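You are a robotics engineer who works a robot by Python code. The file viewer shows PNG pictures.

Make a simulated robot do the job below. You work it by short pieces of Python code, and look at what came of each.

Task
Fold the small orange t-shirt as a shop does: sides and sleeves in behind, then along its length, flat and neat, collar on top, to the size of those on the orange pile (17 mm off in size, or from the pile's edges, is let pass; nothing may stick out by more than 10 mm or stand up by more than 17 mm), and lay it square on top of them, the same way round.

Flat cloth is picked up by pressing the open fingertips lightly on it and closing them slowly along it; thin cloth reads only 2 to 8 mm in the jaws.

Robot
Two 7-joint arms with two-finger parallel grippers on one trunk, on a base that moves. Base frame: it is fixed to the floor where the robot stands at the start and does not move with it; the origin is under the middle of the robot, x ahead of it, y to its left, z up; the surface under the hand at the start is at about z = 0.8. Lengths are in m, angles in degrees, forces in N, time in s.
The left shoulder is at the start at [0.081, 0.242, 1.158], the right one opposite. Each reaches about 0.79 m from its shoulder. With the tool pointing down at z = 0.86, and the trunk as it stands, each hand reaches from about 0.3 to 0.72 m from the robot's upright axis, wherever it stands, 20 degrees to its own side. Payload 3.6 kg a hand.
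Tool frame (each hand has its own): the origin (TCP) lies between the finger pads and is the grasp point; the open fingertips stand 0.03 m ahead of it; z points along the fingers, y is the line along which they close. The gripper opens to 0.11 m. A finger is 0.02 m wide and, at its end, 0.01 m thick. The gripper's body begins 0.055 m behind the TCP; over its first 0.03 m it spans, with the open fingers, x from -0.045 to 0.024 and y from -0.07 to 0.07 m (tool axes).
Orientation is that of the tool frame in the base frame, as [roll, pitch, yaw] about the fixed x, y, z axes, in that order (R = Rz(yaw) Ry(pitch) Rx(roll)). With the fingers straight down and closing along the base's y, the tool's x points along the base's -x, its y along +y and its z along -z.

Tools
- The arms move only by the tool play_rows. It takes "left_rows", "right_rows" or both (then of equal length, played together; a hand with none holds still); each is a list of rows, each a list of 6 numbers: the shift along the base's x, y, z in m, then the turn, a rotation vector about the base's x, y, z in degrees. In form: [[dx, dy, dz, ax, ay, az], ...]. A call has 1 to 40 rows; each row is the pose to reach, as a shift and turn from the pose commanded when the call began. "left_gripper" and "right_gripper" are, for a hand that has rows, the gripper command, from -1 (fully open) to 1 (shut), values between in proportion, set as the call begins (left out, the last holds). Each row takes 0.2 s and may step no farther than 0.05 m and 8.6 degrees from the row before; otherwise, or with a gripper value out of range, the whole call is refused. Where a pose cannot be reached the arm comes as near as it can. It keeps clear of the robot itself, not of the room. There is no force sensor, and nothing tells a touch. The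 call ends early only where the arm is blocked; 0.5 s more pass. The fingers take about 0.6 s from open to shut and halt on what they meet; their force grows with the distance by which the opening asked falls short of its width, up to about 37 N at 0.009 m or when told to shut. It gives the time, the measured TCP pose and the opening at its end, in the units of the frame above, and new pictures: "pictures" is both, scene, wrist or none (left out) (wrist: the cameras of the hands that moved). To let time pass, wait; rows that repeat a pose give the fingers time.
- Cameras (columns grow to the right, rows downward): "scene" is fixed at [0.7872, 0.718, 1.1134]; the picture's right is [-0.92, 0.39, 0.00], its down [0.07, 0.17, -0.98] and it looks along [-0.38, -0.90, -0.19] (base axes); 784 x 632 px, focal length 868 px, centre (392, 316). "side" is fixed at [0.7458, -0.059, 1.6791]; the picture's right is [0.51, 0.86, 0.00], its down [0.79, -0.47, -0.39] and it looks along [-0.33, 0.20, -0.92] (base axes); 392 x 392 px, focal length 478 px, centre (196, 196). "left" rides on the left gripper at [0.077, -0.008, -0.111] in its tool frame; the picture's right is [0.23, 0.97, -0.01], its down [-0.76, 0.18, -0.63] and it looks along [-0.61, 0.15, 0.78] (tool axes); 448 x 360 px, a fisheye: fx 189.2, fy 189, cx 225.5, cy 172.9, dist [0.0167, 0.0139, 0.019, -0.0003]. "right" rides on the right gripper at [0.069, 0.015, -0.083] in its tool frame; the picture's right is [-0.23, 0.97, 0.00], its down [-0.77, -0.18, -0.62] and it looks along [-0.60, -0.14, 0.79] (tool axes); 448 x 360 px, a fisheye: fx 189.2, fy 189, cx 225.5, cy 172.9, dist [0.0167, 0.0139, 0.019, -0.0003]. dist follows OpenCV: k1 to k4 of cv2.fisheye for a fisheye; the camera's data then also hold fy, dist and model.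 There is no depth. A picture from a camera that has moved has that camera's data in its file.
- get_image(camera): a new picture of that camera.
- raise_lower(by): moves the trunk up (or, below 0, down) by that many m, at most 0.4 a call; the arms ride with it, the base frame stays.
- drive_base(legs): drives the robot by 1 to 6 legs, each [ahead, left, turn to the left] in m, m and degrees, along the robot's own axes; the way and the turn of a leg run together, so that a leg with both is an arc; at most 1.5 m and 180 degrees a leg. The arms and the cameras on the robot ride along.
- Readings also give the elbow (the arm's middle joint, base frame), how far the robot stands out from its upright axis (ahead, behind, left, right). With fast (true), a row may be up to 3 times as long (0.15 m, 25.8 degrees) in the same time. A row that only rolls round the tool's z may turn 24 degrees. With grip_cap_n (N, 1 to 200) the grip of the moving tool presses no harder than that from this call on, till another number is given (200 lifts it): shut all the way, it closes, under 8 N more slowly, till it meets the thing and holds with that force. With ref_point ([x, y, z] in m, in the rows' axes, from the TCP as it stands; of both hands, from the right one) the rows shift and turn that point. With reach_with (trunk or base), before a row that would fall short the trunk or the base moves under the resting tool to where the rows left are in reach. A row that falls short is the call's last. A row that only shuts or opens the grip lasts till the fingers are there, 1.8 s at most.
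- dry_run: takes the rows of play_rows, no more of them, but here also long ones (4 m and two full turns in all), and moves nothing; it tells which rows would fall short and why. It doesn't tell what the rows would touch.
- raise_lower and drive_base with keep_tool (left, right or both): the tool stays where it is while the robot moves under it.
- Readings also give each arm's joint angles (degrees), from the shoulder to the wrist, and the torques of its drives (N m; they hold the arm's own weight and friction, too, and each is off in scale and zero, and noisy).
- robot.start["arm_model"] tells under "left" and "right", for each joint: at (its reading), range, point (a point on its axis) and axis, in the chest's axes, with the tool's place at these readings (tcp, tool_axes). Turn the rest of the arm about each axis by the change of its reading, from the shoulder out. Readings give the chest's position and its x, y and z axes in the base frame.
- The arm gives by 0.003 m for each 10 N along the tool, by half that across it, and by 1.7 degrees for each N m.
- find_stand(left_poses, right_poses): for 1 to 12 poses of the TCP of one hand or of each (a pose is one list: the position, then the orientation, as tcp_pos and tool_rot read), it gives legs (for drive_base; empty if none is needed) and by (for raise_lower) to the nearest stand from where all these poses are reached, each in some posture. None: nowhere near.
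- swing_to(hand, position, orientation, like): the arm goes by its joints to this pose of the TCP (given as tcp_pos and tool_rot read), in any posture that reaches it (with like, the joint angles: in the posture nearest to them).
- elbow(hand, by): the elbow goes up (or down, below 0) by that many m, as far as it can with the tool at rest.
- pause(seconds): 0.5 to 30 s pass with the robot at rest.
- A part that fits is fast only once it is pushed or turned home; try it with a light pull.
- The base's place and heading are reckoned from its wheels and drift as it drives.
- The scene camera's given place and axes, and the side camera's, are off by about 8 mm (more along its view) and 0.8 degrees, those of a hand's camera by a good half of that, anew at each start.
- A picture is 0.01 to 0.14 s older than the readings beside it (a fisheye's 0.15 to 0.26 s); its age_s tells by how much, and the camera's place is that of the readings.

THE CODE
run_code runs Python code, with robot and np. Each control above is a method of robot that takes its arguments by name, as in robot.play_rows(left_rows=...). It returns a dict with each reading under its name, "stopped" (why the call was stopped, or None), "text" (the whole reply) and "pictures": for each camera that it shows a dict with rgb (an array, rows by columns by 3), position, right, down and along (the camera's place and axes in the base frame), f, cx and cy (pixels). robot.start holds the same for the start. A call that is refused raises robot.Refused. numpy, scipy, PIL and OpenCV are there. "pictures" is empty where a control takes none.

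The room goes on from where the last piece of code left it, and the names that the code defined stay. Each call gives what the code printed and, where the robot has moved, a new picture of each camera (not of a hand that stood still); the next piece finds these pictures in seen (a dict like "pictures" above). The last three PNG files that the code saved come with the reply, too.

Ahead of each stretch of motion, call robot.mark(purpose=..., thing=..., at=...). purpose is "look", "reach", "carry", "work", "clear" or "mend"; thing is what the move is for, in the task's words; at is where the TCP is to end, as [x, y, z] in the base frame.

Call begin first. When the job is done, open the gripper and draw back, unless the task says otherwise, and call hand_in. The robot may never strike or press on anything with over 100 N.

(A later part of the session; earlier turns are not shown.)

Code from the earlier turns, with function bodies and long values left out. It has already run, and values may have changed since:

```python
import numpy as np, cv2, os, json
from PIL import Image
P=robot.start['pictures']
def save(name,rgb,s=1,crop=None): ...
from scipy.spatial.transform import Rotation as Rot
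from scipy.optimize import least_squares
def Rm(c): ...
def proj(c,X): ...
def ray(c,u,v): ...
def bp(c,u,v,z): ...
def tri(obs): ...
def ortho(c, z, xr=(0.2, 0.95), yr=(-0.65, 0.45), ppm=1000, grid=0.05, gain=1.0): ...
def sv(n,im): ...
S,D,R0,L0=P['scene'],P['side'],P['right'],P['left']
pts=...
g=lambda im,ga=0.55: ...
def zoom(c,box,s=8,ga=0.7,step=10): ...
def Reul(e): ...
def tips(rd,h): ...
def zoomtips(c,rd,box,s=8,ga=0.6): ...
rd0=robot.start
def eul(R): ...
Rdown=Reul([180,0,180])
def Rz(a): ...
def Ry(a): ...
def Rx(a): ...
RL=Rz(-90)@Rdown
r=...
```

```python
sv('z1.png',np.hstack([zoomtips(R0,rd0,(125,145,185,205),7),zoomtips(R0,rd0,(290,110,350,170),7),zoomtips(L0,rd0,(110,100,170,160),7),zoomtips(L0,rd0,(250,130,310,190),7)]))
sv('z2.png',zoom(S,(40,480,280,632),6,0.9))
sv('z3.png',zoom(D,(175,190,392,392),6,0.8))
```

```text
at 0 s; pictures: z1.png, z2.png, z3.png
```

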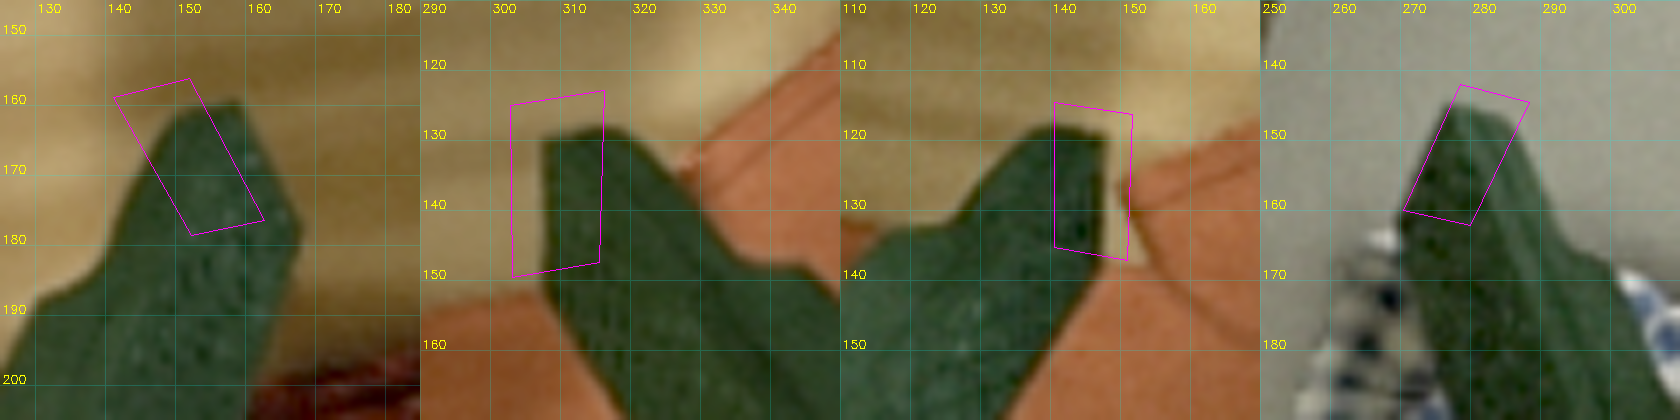

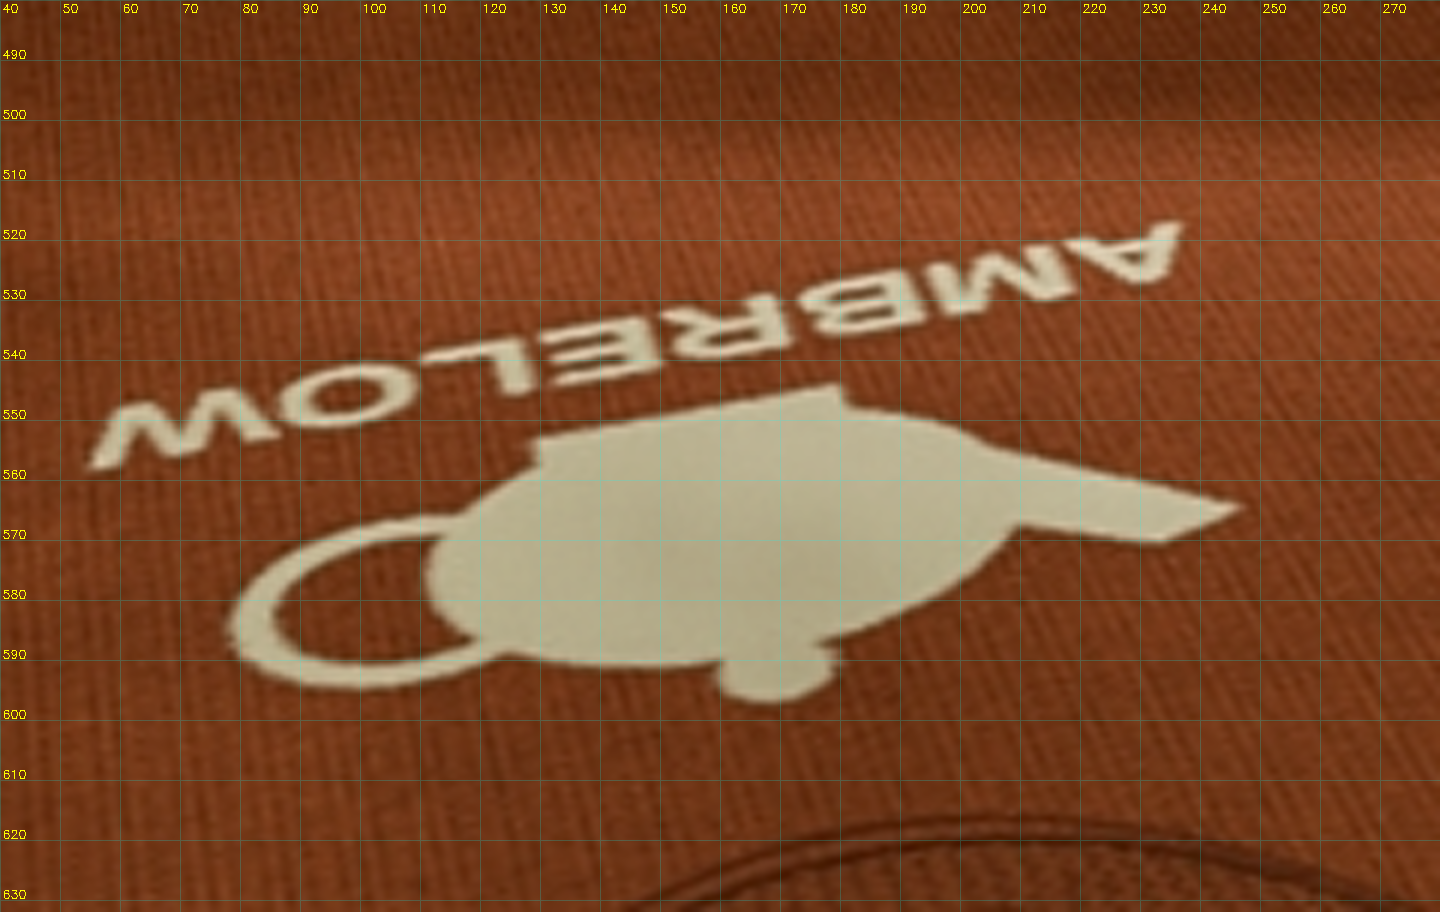

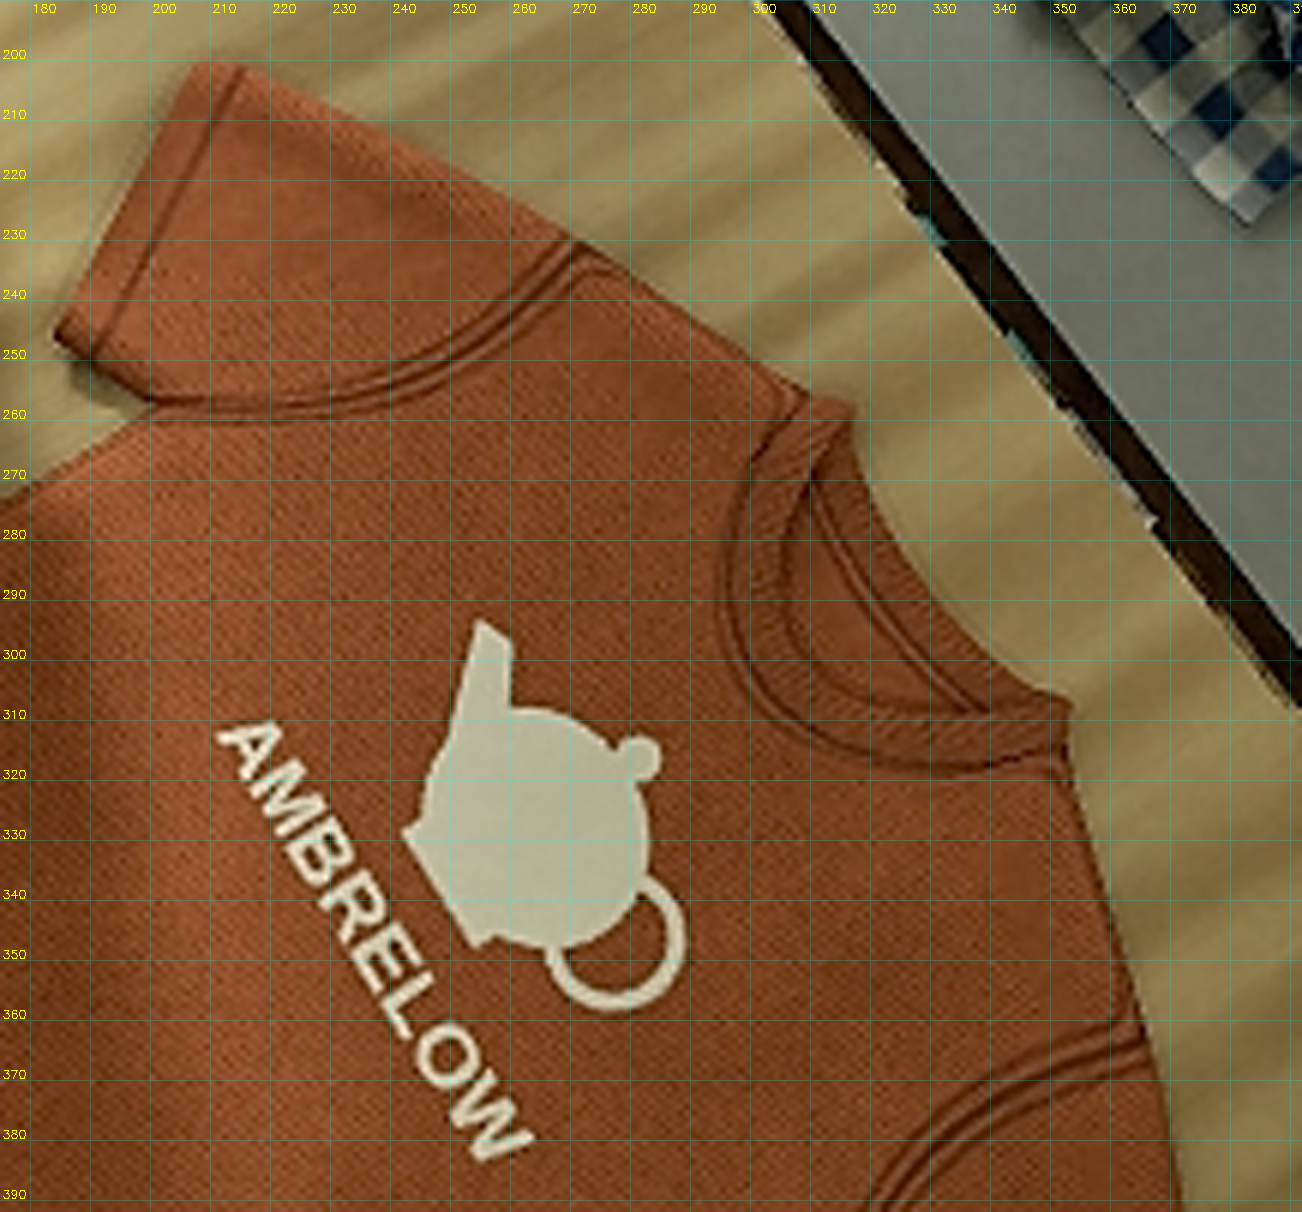

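```python
sv('z1.png',zoom(R0,(140,55,430,255),5,0.7))
sv('z2.png',zoom(L0,(10,85,270,200),6,0.7))
sv('z3.png',np.hstack([zoom(S,(340,480,520,560),5,0.8),zoom(S,(250,335,330,435),4,0.8),zoom(S,(670,582,740,632),8,0.8)]))
```

```text
at 0 s; pictures: z1.png, z2.png, z3.png
```

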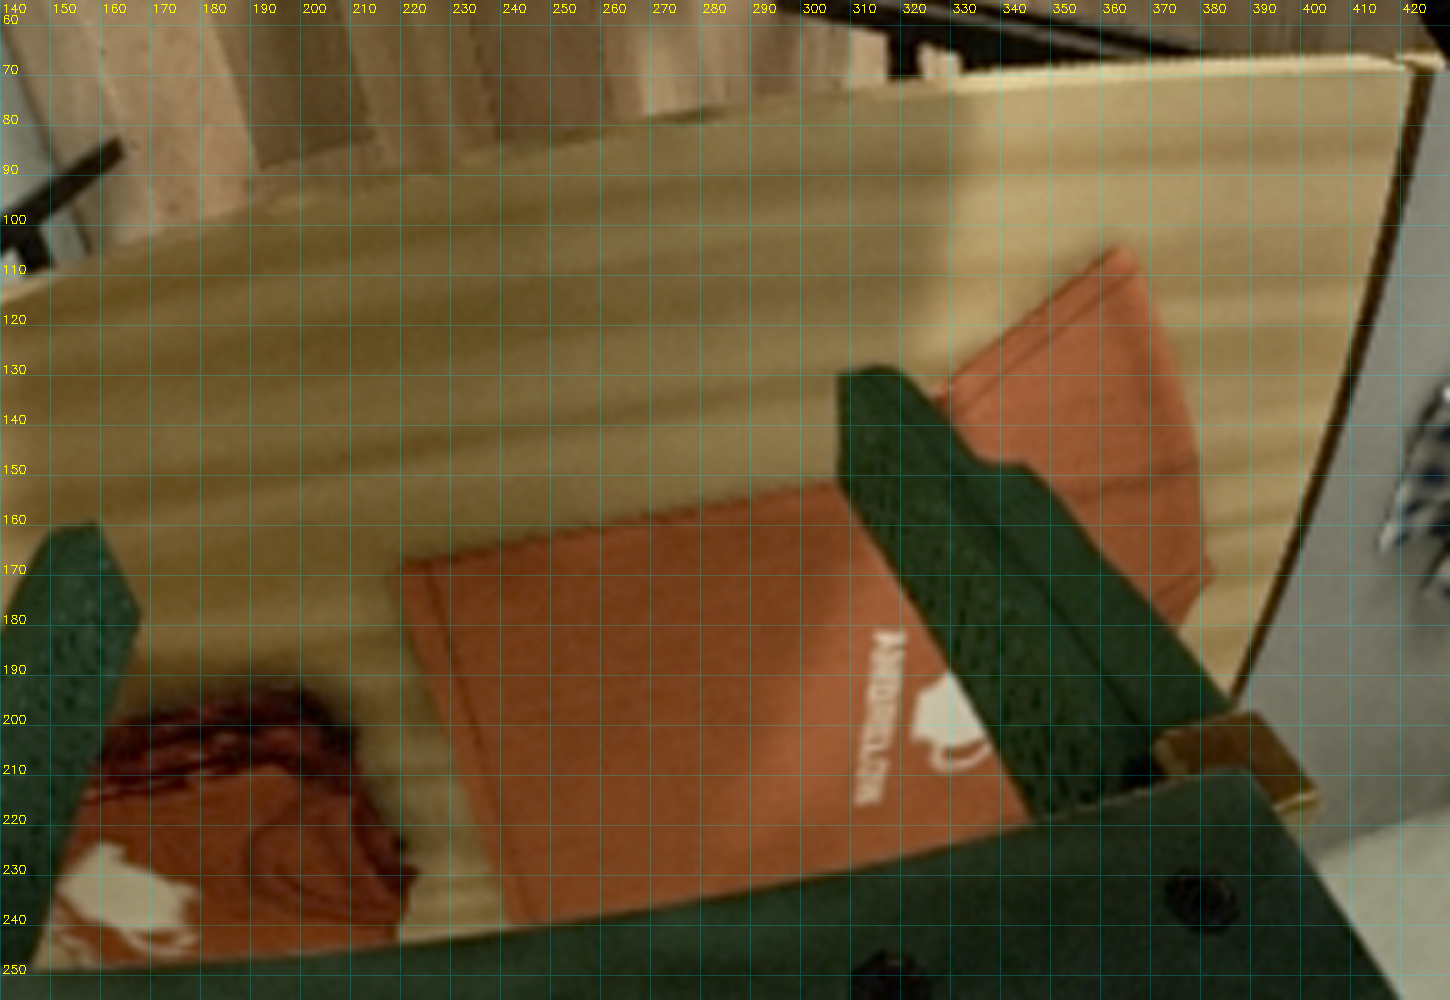

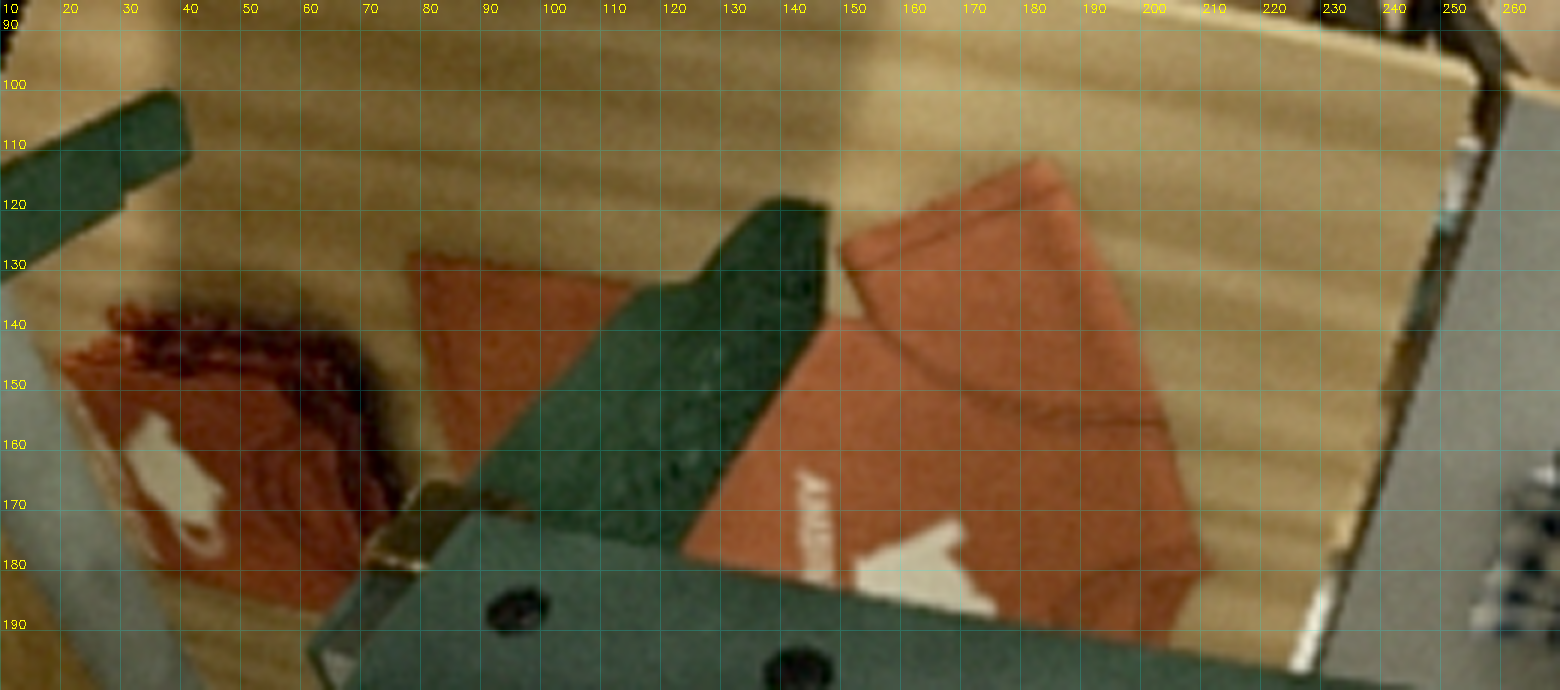

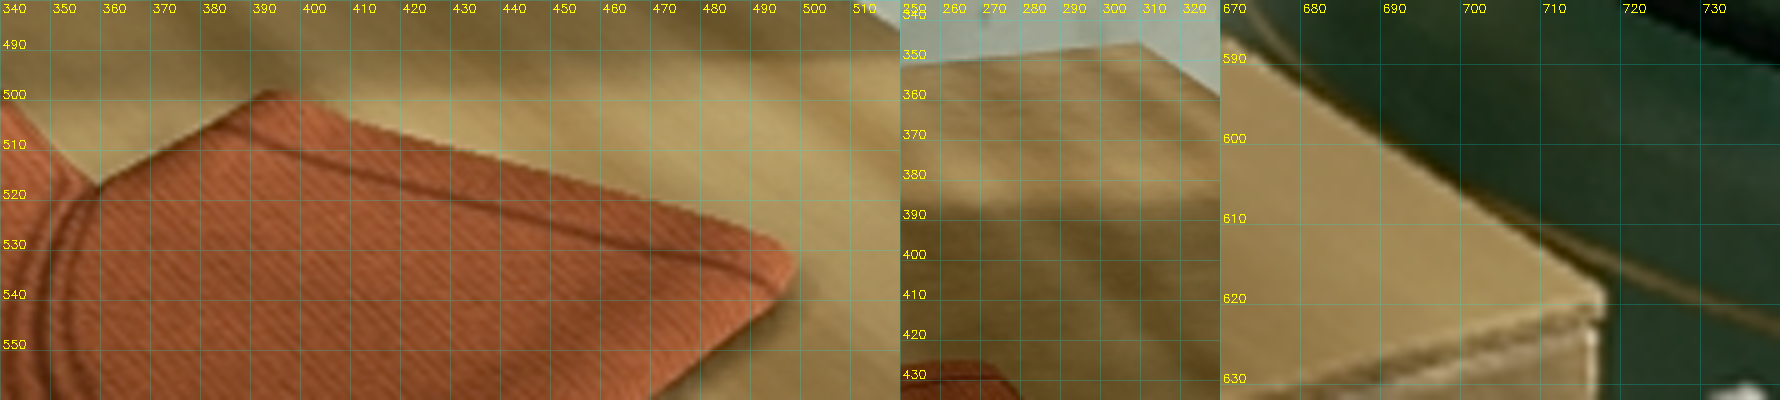

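```python
SH={}  # shots: name -> (cam name, cam dict, reading id)
RD={'0':rd0}
for n,c in(('scene',S),('side',D),('right',R0),('left',L0)): SH[n+'0']=(n,c,'0')
OBS=[]; TOBS=[]; ZC={}
def add(pt,**kw):
    for s,uv in kw.items(): OBS.append((pt,s,np.array(uv[:2],float),uv[2] if len(uv)>2 else 0.8))
add('spout',scene0=(247,564.5),side0=(254.5,293),left0=(170,171.5))
add('spout2',scene0=(233.5,570.5),side0=(260.5,297))
add('base1',scene0=(180,543.8),side0=(241.8,328.7),left0=(152.5,178.5))
add('base2',scene0=(128.5,553),side0=(254.3,348.3),right0=(322.3,202.5))
add('A',scene0=(237,517),side0=(211,312.5),right0=(314.7,181),left0=(143,163.2))
add('W',scene0=(54,558.5),side0=(264,379.5),right0=(316,216))
add('armpit',scene0=(359,516.5,1.5),side0=(201,257.5,1.5))
add('slbot',scene0=(395,498.5,2),side0=(184,246,1.5),left0=(149.7,126.5,1.5))
add('sltop',scene0=(498,532,2),side0=(209.5,200,1.5),right0=(364.5,104.3,1.5),left0=(184,111.3,1.5))
add('hemN',scene0=(273,425.5,1.5),side0=(75.7,333.3,1),right0=(219.5,168,1),left0=(78,127.5,1))
add('collarN',side0=(317.3,257.5),right0=(382.6,170),left0=(211.6,179.5))
add('tabL',scene0=(718,618.7),side0=(258.7,136,1),right0=(421.5,69,1),left0=(255.8,98.5,1))
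add('tabR',scene0=(309.5,345.7),right0=(65.5,148,1))
add('p_spout',scene0=(15+893/6,320+175/6),right0=(160.3,223.3),left0=(35.5,153.3))
add('p_knob',scene0=(15+628/6,320+263/6,1.5),right0=(179.8,234.7),left0=(47.5,167))
add('p_shN',scene0=(15+1157/6,320+298/6,1),right0=(196.5,208.3,1.5),left0=(56,148.5,1.5))
add('p_foldN',scene0=(15+930/6,320+106/6,2),left0=(20.5,146,1.5))
add('p_foldF',scene0=(15+122/6,320+192/6,2),left0=(36.5,179.5,1.5))
for k in('spout','spout2','base1','base2','A','W'): ZC[k]=(0.004,0.001)
ZC.update(armpit=(.004,.002),hemN=(.004,.002),collarN=(.004,.002),tabL=(0,.0005),tabR=(0,.0005))
def addt(shot,hand,loc,uv,sig=0.8): TOBS.append((shot,hand,np.array(loc,float),np.array(uv,float),sig))
addt('scene0','right',(0,-.06,.03),(409,221.7)); addt('scene0','right',(0,.06,.03),(457,231))
addt('scene0','left',(0,-.06,.03),(628,143.7)); addt('scene0','left',(0,.06,.03),(746,142.3))
addt('side0','left',(-.009,-.06,.03),(185.8,65.7)); addt('side0','left',(-.009,.06,.03),(255.7,31.8)); addt('side0','right',(-.009,.06,.03),(67.5,181.6))
addt('right0','right',(0,-.055,.03),(163.7,168.3)); addt('right0','right',(0,.055,.03),(307.5,140.3))
addt('left0','left',(0,-.055,.03),(147.8,128.5)); addt('left0','left',(0,.055,.03),(273.3,152.9))
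addt('left0','right',(0,.06,.03),(40.7,106),1.5)
CAL={n:np.zeros(6) for n in('scene','side','left','right')}; HE={}
def corr(n,c,cal=None,he=None):
    d=(cal or CAL)[n]; Rc=Rm(c); c2=dict(c)
    Rn=Rot.from_rotvec(d[3:]).as_matrix()@Rc
    c2['right'],c2['down'],c2['along']=Rn
    c2['position']=c['position']+d[:3]@Rc+(0 if he is None else he)
    return c2
PT={}
def solve(verbose=True):
    global CAL,HE,PT,ZT
    names=sorted({o[0] for o in OBS}); cams=list(CAL)
    hk=sorted({(SH[o[1]][2],SH[o[1]][0]) for o in OBS if SH[o[1]][0] in('left','right')}|{(SH[t[0]][2],t[1]) for t in TOBS})
    X0=[PT[n] if n in PT else tri([(SH[o[1]][1],*o[2]) for o in OBS if o[0]==n])[0] if sum(o[0]==n for o in OBS)>1 else [bp(SH[o[1]][1],*o[2],0.805) for o in OBS if o[0]==n][0] for n in names]
    x0=np.concatenate([np.concatenate([CAL[c] for c in cams]),np.zeros(3*len(hk)+6),np.ravel(X0),[0.803]])
    def un(x):
        cal={c:x[6*i:6*i+6] for i,c in enumerate(cams)}; o=24
        he={k:x[o+3*i:o+3*i+3] for i,k in enumerate(hk)}; o+=3*len(hk)
        hm={'left':x[o:o+3],'right':x[o+3:o+6]}; o+=6
        return cal,he,hm,{n:x[o+3*i:o+3*i+3] for i,n in enumerate(names)},x[-1]
    def f(x,det=False):
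        cal,he,hm,pt,zt=un(x); r=[]; dd=[]
        C={s:corr(n,c,cal,he.get((rid,n))) for s,(n,c,rid) in SH.items()}
        for p,s,uv,sg in OBS: e=proj(C[s],pt[p])-uv; r.append(e/sg); dd.append((p,s,e.round(1)))
        for s,h,loc,uv,sg in TOBS:
            rid=SH[s][2]; rd=RD[rid]; X=np.array(rd[h+'_tcp_pos'])+Reul(rd[h+'_tool_rot'])@loc+he[(rid,h)]
            e=proj(C[s],X)-uv; r.append(e/sg); dd.append((h,s,e.round(1)))
        for c in cams:
            k=1 if c in('scene','side') else 0.55
            r.append(cal[c]/(k*np.array([.006,.006,.010,.009,.009,.009])))
        for k in hk: r.append((he[k]-hm[k[1]])/.0015)
        for h in hm: r.append(hm[h]/.002)
        for n,(dz,sg) in ZC.items():
            if n in pt: r.append([(pt[n][2]-zt-dz)/sg])
        for fn in EXTRA: r.append(fn(pt,zt,he))
        return dd if det else np.concatenate(r)
    s=least_squares(f,x0,x_scale=0.005,loss='soft_l1',f_scale=2)
    CAL,HE,HM,PT,ZT=un(s.x)
    cov=np.linalg.inv(s.jac.T@s.jac); sd=un(np.sqrt(np.diag(cov)))
    print('cost',s.cost,'ZT',round(ZT,4),'+-',round(sd[4],4))
    if verbose:
        for c in cams: print(c,(CAL[c][:3]*1000).round(1),np.degrees(CAL[c][3:]).round(2))
        for k in hk: print(k,(HE[k]*1000).round(1))
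        for n in names: print(n,PT[n].round(4),(sd[3][n]*1000).round(1))
    print([d for d in f(s.x,True) if np.abs(d[2]).max()>1.5])
EXTRA=[]
solve()
def C(s): n,c,rid=SH[s]; return corr(n,c,None,HE.get((rid,n)))
sv('o_side.png',ortho(C('side0'),ZT+.004,xr=(0.35,0.95),yr=(-0.3,0.35),ppm=2000,gain=1.4))
sv('o_scene.png',ortho(C('scene0'),ZT+.004,xr=(0.35,0.95),yr=(-0.3,0.35),ppm=2000,gain=1.4))
```

```text
cost 18.22668528630471 ZT 0.8043 +- 0.0025
scene [-1.9 -2.  14. ] [ 0.36  0.51 -0.37]
side [-2.5  2.8  3.9] [ 0.41 -0.1  -0.21]
left [ 1.3 -1.1  1.8] [-0.38 -0.11 -0.17]
right [-4.9 -0.7 -2.5] [-0.35 -0.09  0.1 ]
('0', 'left') [ 0.2  0.8 -1.8]
('0', 'right') [-0.3  0.6  2.1]
A [0.6456 0.0288 0.8082] [2.4 2.3 2.6]
W [0.7884 0.0477 0.8085] [2.9 2.5 2.6]
armpit [0.551  0.0661 0.8074] [2.5 3.1 2.8]
base1 [0.6975 0.0607 0.8085] [2.5 2.4 2.6]
base2 [0.7361 0.0612 0.8086] [2.7 2.4 2.6]
collarN [0.6612 0.2503 0.8082] [2.8 2.8 3. ]
hemN [ 0.5552 -0.1933  0.8079] [2.4 2.7 2.8]
p_foldF [ 0.7923 -0.4467  0.8589] [ 3.7 10.8  4.4]
p_foldN [ 0.6278 -0.4373  0.8641] [3.4 9.6 4.2]
p_knob [ 0.7017 -0.3375  0.8609] [3.  3.6 3. ]
p_shN [ 0.6121 -0.2592  0.8617] [2.5 3.9 2.8]
p_spout [ 0.6454 -0.3675  0.8652] [2.6 3.6 2.7]
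slbot [0.5134 0.0507 0.8104] [2.6 3.  3.2]
sltop [0.4597 0.139  0.8076] [2.4 2.6 2.9]
spout [0.6573 0.1149 0.8084] [2.4 2.4 2.6]
spout2 [0.6684 0.1198 0.8083] [2.5 2.4 2.6]
tabL [0.3878 0.3038 0.8041] [2.3 2.5 2.5]
tabR [ 0.4003 -0.5601  0.8043] [3.  5.5 2.5]
[('right', 'left0', array([-1.9, -0.9]))]
at 0 s; pictures: o_side.png, o_scene.png
```

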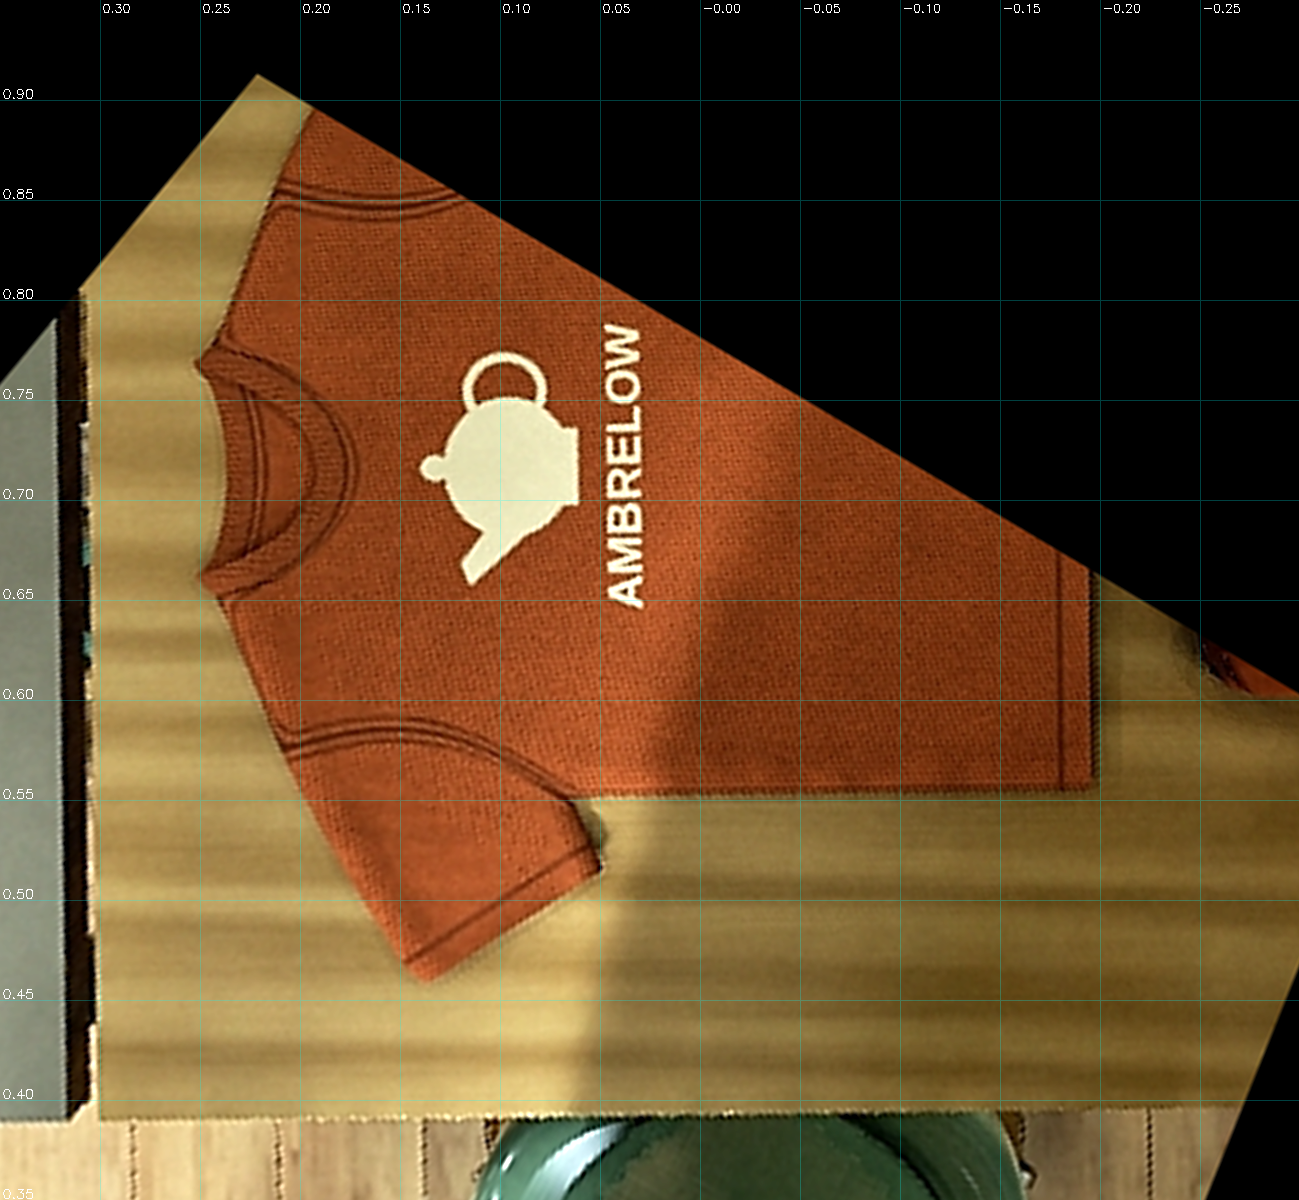

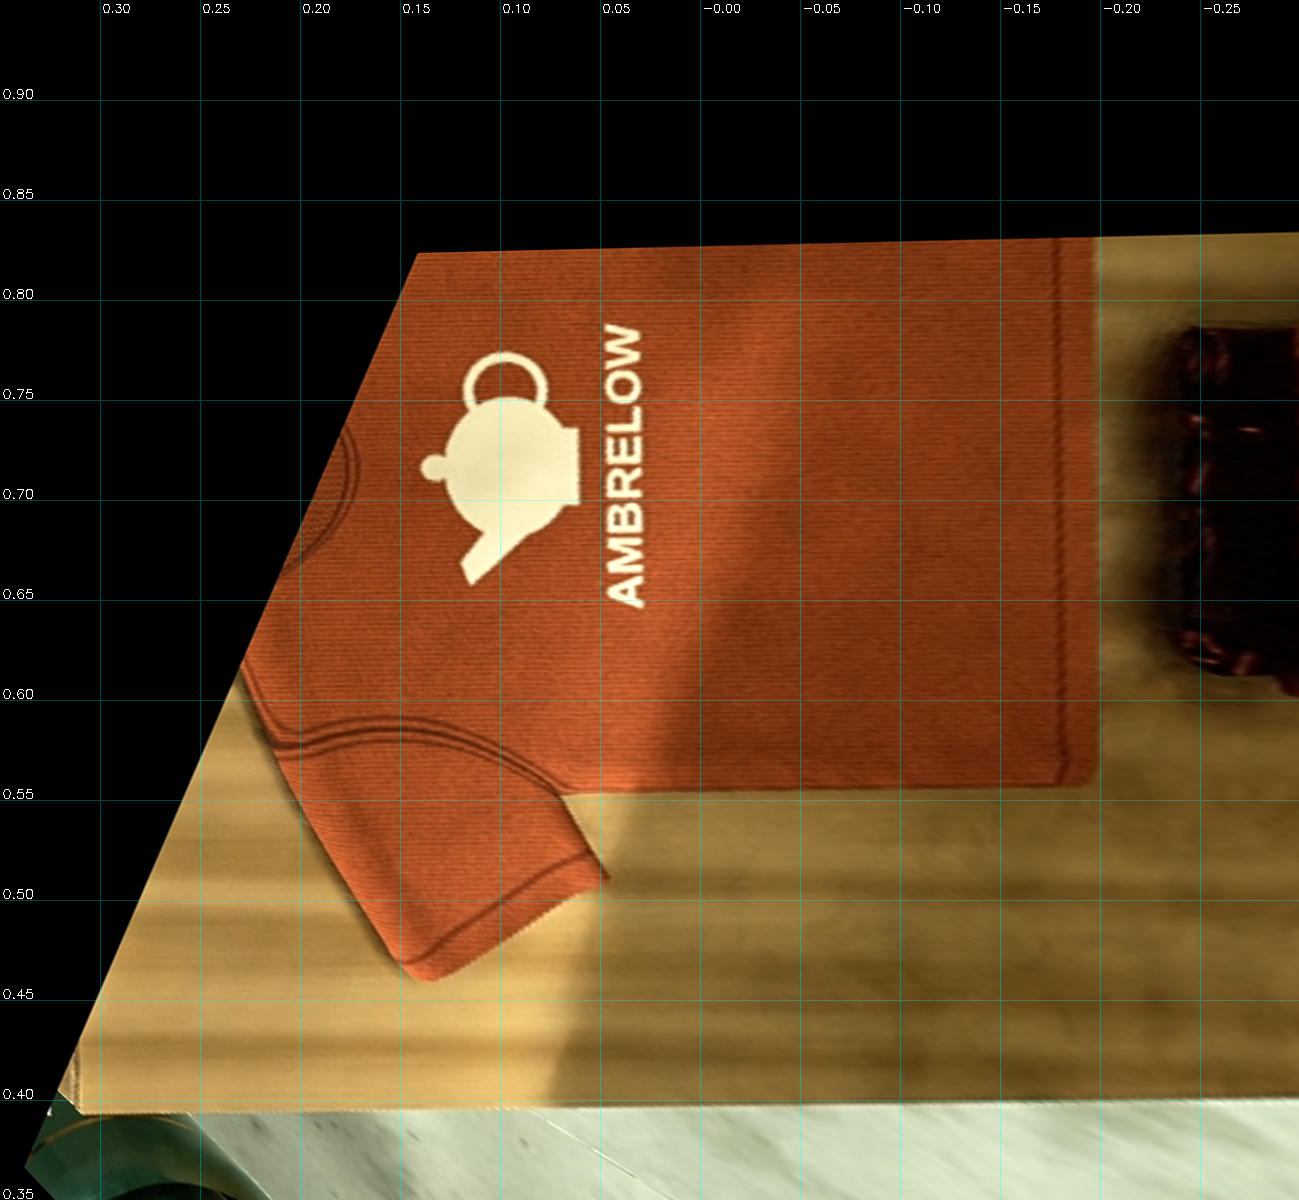

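```python
ims=[g(ortho(C(s),0.862,xr=(0.56,0.84),yr=(-0.52,-0.2),ppm=1700,grid=0.02),0.7) for s in('scene0','right0','left0')]
sv('z1.png',np.hstack(ims))
AM=robot.start['arm_model']
CH0=np.array(rd0['chest axes']).T; 
def fk(h,q,full=False):
    m=AM[h]; R=np.eye(3); t=np.zeros(3); pts=[]; axs=[]
    for i in range(7):
        a=np.array(m['axis'][i]);a=a/np.linalg.norm(a); p=np.array(m['point'][i])
        pts.append(R@p+t); axs.append(R@a)
        Ri=Rot.from_rotvec(a*np.radians(q[i]-m['at'][i])).as_matrix()
        t=t+R@(p-Ri@p); R=R@Ri
    X=R@np.array(m['tcp'])+t; T=R@np.array(m['tool_axes']).T
    return (X,T,np.array(pts),np.array(axs)) if full else (X,T)
for h in('left','right'):
    X,T=fk(h,rd0[h+'_joint angles']); print(CH0@X+rd0['chest position'],(CH0@T).round(3))
def st(L=None,R=None):
    kw={}
    if L: kw['left_poses']=L
    if R: kw['right_poses']=R
    r=robot.find_stand(**kw); return r['legs'],r['by']
RR=Rz(90)@Rdown
print(st([[0.81,0.22,0.83]+eul(RL)],[[0.81,-0.18,0.83]+eul(RL)]))
print(st([[0.81,0.22,1.2]+eul(RL)],[[0.81,-0.18,1.2]+eul(RL)]))
print(st([[0.81,0.22,1.2]+eul(Ry(-30)@RL)],[[0.81,-0.18,1.2]+eul(Ry(-30)@RL)]))
print(st([[0.5,0.22,0.83]+eul(Ry(-45)@RL)],[[0.5,-0.18,0.83]+eul(Ry(-45)@RL)]))
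print(st(None,[[0.77,-0.5,1.1]+eul(RL)]))
print(st([[0.63,-0.5,1.1]+eul(RL)],None))
```

```text
[0.35534871 0.20682683 1.14353228] [[-1.     0.001  0.008]
 [ 0.001  1.    -0.007]
 [-0.008 -0.007 -1.   ]]
[ 0.38912283 -0.13815698  1.05327114] [[-1.    -0.001  0.001]
 [-0.001  1.     0.006]
 [-0.001  0.006 -1.   ]]
([[0.3, 0.0, 0.0]], 0.0)
([[0.3, 0.0, 0.0]], 0.0)
([[0.225, 0.0, 0.0]], 0.0)
([], 0.0)
([[0.3, -0.075, 0.0]], 0.0)
([[0.225, -0.3, 0.0], [0.0, 0.0, -30.0]], 0.0)
at 0 s; pictures: scene, side, z1.png
```

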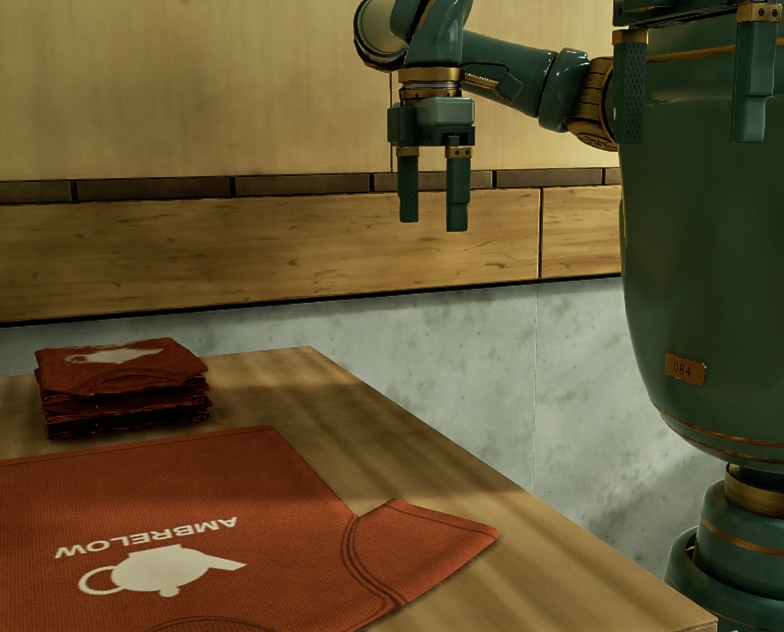

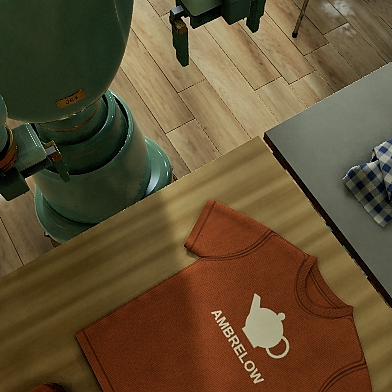

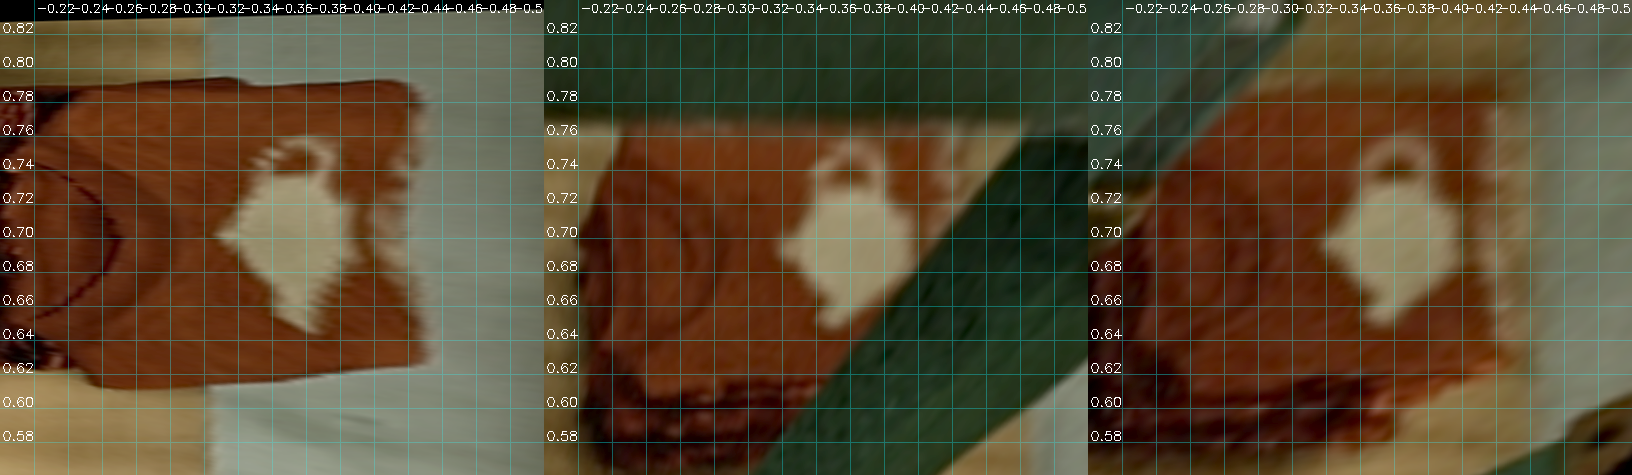

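```python
def bpy(c,u,v,y):
    d=ray(c,u,v); return c['position']+d*(y-c['position'][1])/d[1]
for uv in[(620,150),(622,280),(632,350),(650,400),(680,435),(727,465),(704,500),(697,535),(668,570)]:
    print(uv,bpy(C('scene0'),*uv,-0.04).round(3))
sv('z1.png',np.hstack([g(ortho(C(s),0.0,xr=(-0.1,0.9),yr=(-0.9,0.6),ppm=550,grid=0.1),0.7) for s in('right0','left0')]))
sv('z2.png',g(ortho(C('side0'),0.1,xr=(-0.4,0.6),yr=(-0.5,0.6),ppm=700,grid=0.1),0.7))
def rows_to(h,rd,p,R,n=None):
    p0=np.array(rd[h+'_tcp_pos']);R0_=Reul(rd[h+'_tool_rot'])
    rv=Rot.from_matrix(R@R0_.T).as_rotvec(degrees=True); d=np.array(p)-p0
    n=n or int(max(np.ceil(np.linalg.norm(d)/0.045),np.ceil(np.linalg.norm(rv)/8)))
    return [list(d*(i+1)/n)+list(rv*(i+1)/n) for i in range(n)]
for nm,h,p,R in[('L','left',[0.63,0.22,0.834],RL),('R-','right',[0.63,-0.18,0.834],RL),('R+','right',[0.63,-0.18,0.834],RR),('Rfar','right',[0.81,-0.18,0.834],RL)]:
    r=robot.dry_run(**{h+'_rows':rows_to(h,rd0,p,R)}); print(nm,r['text'])
```

```text
(620, 150) [ 0.222 -0.04   1.104]
(622, 280) [ 0.213 -0.04   0.969]
(632, 350) [ 0.196 -0.04   0.891]
(650, 400) [ 0.168 -0.04   0.832]
(680, 435) [ 0.123 -0.04   0.785]
(727, 465) [ 0.051 -0.04   0.738]
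(704, 500) [ 0.082 -0.04   0.699]
(697, 535) [ 0.089 -0.04   0.657]
(668, 570) [ 0.129 -0.04   0.62 ]
L every row is in reach
R- every row is in reach
R+ right hand would fall short: row 5, 6, 7, 8, 9, 10, 11, 12 (row 5: joint 7 at its end (1 is at the shoulder); short by 0.011 m and 3.0 degrees; another posture of the arm reaches the last pose; with reach_with the robot looks for a place from which the rows are in reach)
Rfar right hand would fall short: row 9, 10, 11, 12 (row 9: the arm is stretched; short by 0.031 m and 6.0 degrees; no clear posture reaches the last pose from here; it does with the base 0.2 m ahead and 0.0 to the left; with reach_with the robot looks for a place from which the rows are in reach)
at 0 s; pictures: scene, side, z1.png, z2.png
```

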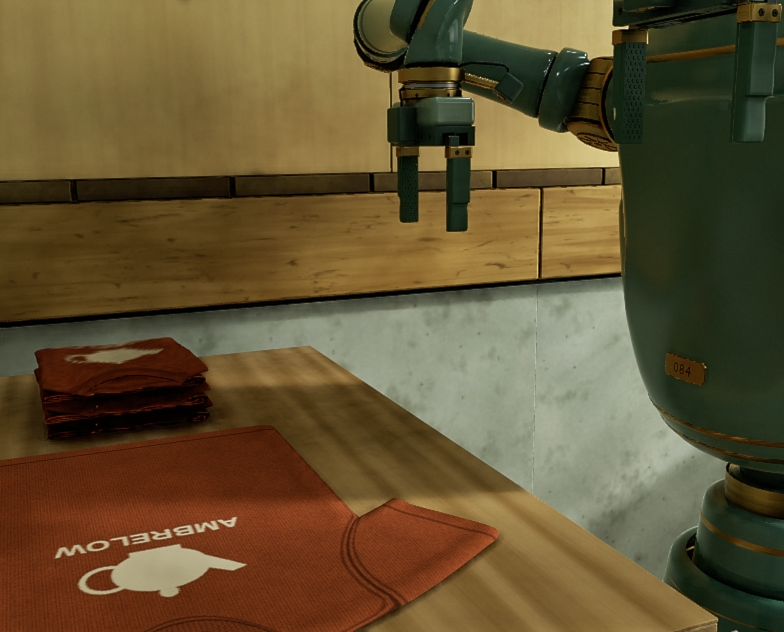

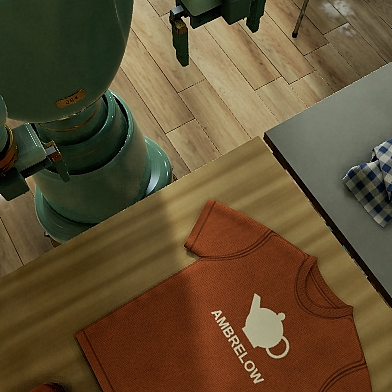

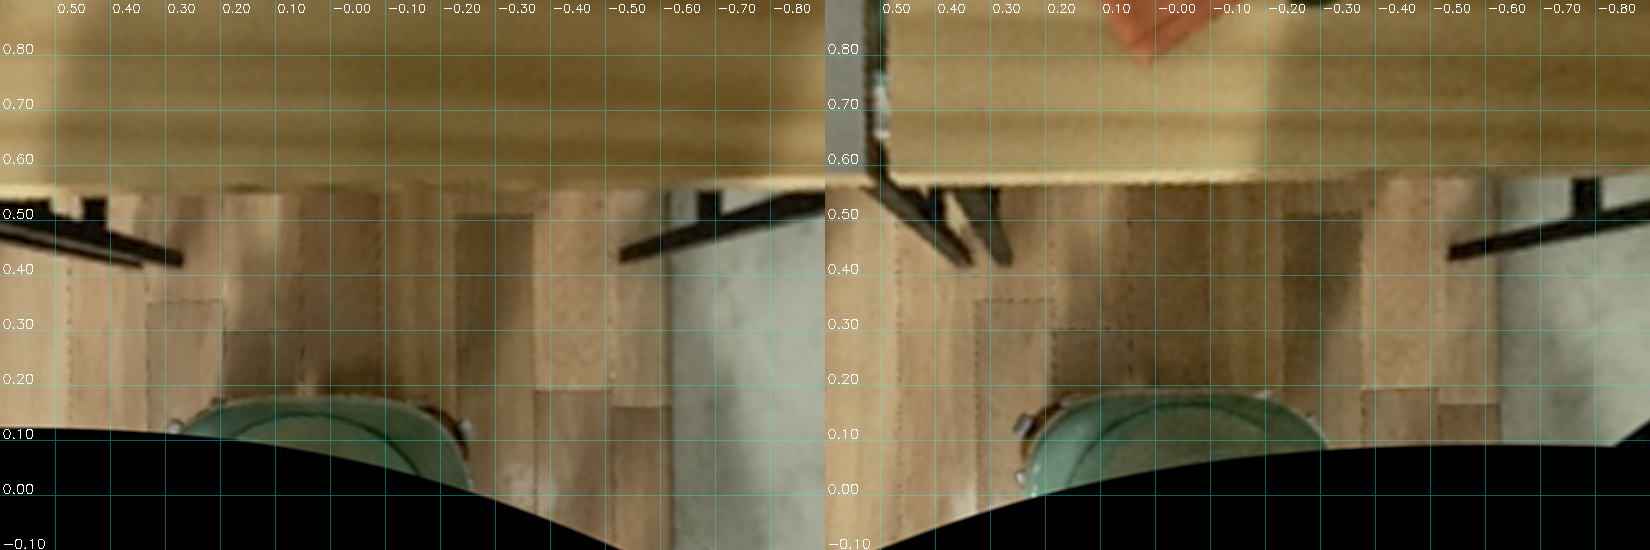

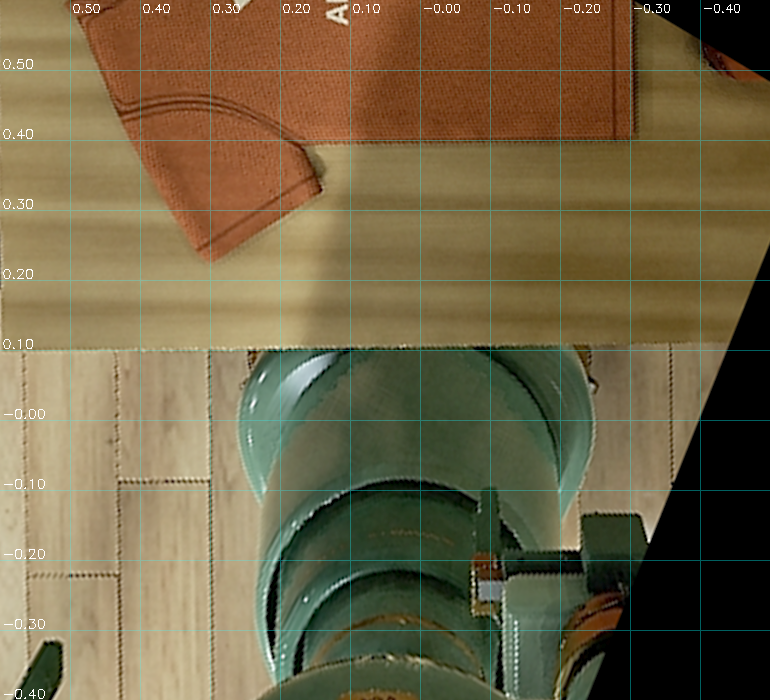

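```python
from scipy.spatial.transform import Slerp
def rel(p0,R0_,poses):
    return [list(map(float,np.r_[np.array(p)-p0,Rot.from_matrix(R@R0_.T).as_rotvec(degrees=True)])) for p,R in poses]
def tipP(tip,R): return np.array(tip,float)-R@np.array([0,0,0.03])
def T(t): return Ry(-t)@RL   # fingers lean to point +x by t degrees
def seq(y,ys,xe,xs):
    return [([0.80,y,0.90],T(0)),([0.806,y,0.804],T(0)),([0.82,y,1.0],T(15)),([xe+0.36,y,1.17],T(40)),([xe+0.17,y,0.975],T(35)),([xe,y,0.815],T(35)),([xe-0.02,y,0.87],T(30)),
            ([xs,ys,0.88],T(10)),([xs,ys,0.804],T(10)),([xe+0.18,ys,0.96],T(20)),([xe+0.02,ys,0.82],T(35))]
for bx in(0.13,0.15,0.17):
  for xe in(0.52,0.55):
    off=np.array([bx,0.015,0])
    kw={}
    for h,y,ys,xs in(('left',0.212,0.14,xe+0.325),('right',-0.182,-0.182,xe+0.245)):
        kw[h+'_rows']=rel(np.array(rd0[h+'_tcp_pos']),Reul(rd0[h+'_tool_rot']),[(tipP(t,R)-off,R) for t,R in seq(y,ys,xe,xs)])
    try: print(bx,xe,robot.dry_run(**kw)['text'])
    except Exception as e: print(e)
```

```text
0.13 0.52 left hand would fall short: row 2, 7, 8, 9 (row 2: the arm is stretched; short by 0.021 m and 0.0 degrees; another posture of the arm reaches the last pose; with reach_with the robot looks for a place from which the rows are in reach)
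right hand would fall short: row 2, 6, 7, 11 (row 2: the arm is stretched; short by 0.023 m and 0.0 degrees; another posture of the arm reaches the last pose; with reach_with the robot looks for a place from which the rows are in reach)
0.13 0.55 left hand would fall short: row 2, 7, 8, 9, 10 (row 2: the arm is stretched; short by 0.021 m and 0.0 degrees; another posture of the arm reaches the last pose; with reach_with the robot looks for a place from which the rows are in reach)
right hand would fall short: row 2, 6, 7, 11 (row 2: the arm is stretched; short by 0.023 m and 0.0 degrees; another posture of the arm reaches the last pose; with reach_with the robot looks for a place from which the rows are in reach)
0.15 0.52 left hand would fall short: row 6, 7, 8 (row 6: joint 4 at its end (1 is at the shoulder); short by 0.056 m and 0.0 degrees; another posture of the arm reaches the last pose; with reach_with the robot looks for a place from which the rows are in reach)
right hand would fall short: row 6, 7, 8, 11 (row 6: joint 3, 5 at its end (1 is at the shoulder); short by 0.105 m and 0.0 degrees; another posture of the arm reaches the last pose; with reach_with the robot looks for a place from which the rows are in reach)
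0.15 0.55 left hand would fall short: row 7, 8, 9 (row 7: joint 4 at its end (1 is at the shoulder); short by 0.041 m and 4.0 degrees; another posture of the arm reaches the last pose; with reach_with the robot looks for a place from which the rows are in reach)
right hand would fall short: row 6, 7, 11 (row 6: joint 3, 5 at its end (1 is at the shoulder); short by 0.084 m and 1.0 degrees; another posture of the arm reaches the last pose; with reach_with the robot looks for a place from which the rows are in reach)
0.17 0.52 left hand would fall short: row 6, 7, 8 (row 6: joint 4 at its end (1 is at the shoulder); short by 0.106 m and 0.0 degrees; another posture of the arm reaches the last pose; with reach_with the robot looks for a place from which the rows are in reach)
right hand would fall short: row 6, 7, 8, 11 (row 6: joint 3, 4, 5 at its end (1 is at the shoulder); short by 0.118 m and 0.0 degrees; the last pose is in reach with the trunk moved by 0.05 m; with reach_with the robot looks for a place from which the rows are in reach)
0.17 0.55 left hand would fall short: row 7, 8, 9 (row 7: joint 4 at its end (1 is at the shoulder); short by 0.061 m and 5.0 degrees; another posture of the arm reaches the last pose; with reach_with the robot looks for a place from which the rows are in reach)
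right hand would fall short: row 6, 7, 8, 11 (row 6: joint 3, 5 at its end (1 is at the shoulder); short by 0.099 m and 0.0 degrees; another posture of the arm reaches the last pose; with reach_with the robot looks for a place from which the rows are in reach)
at 0 s; pictures: scene, side
```

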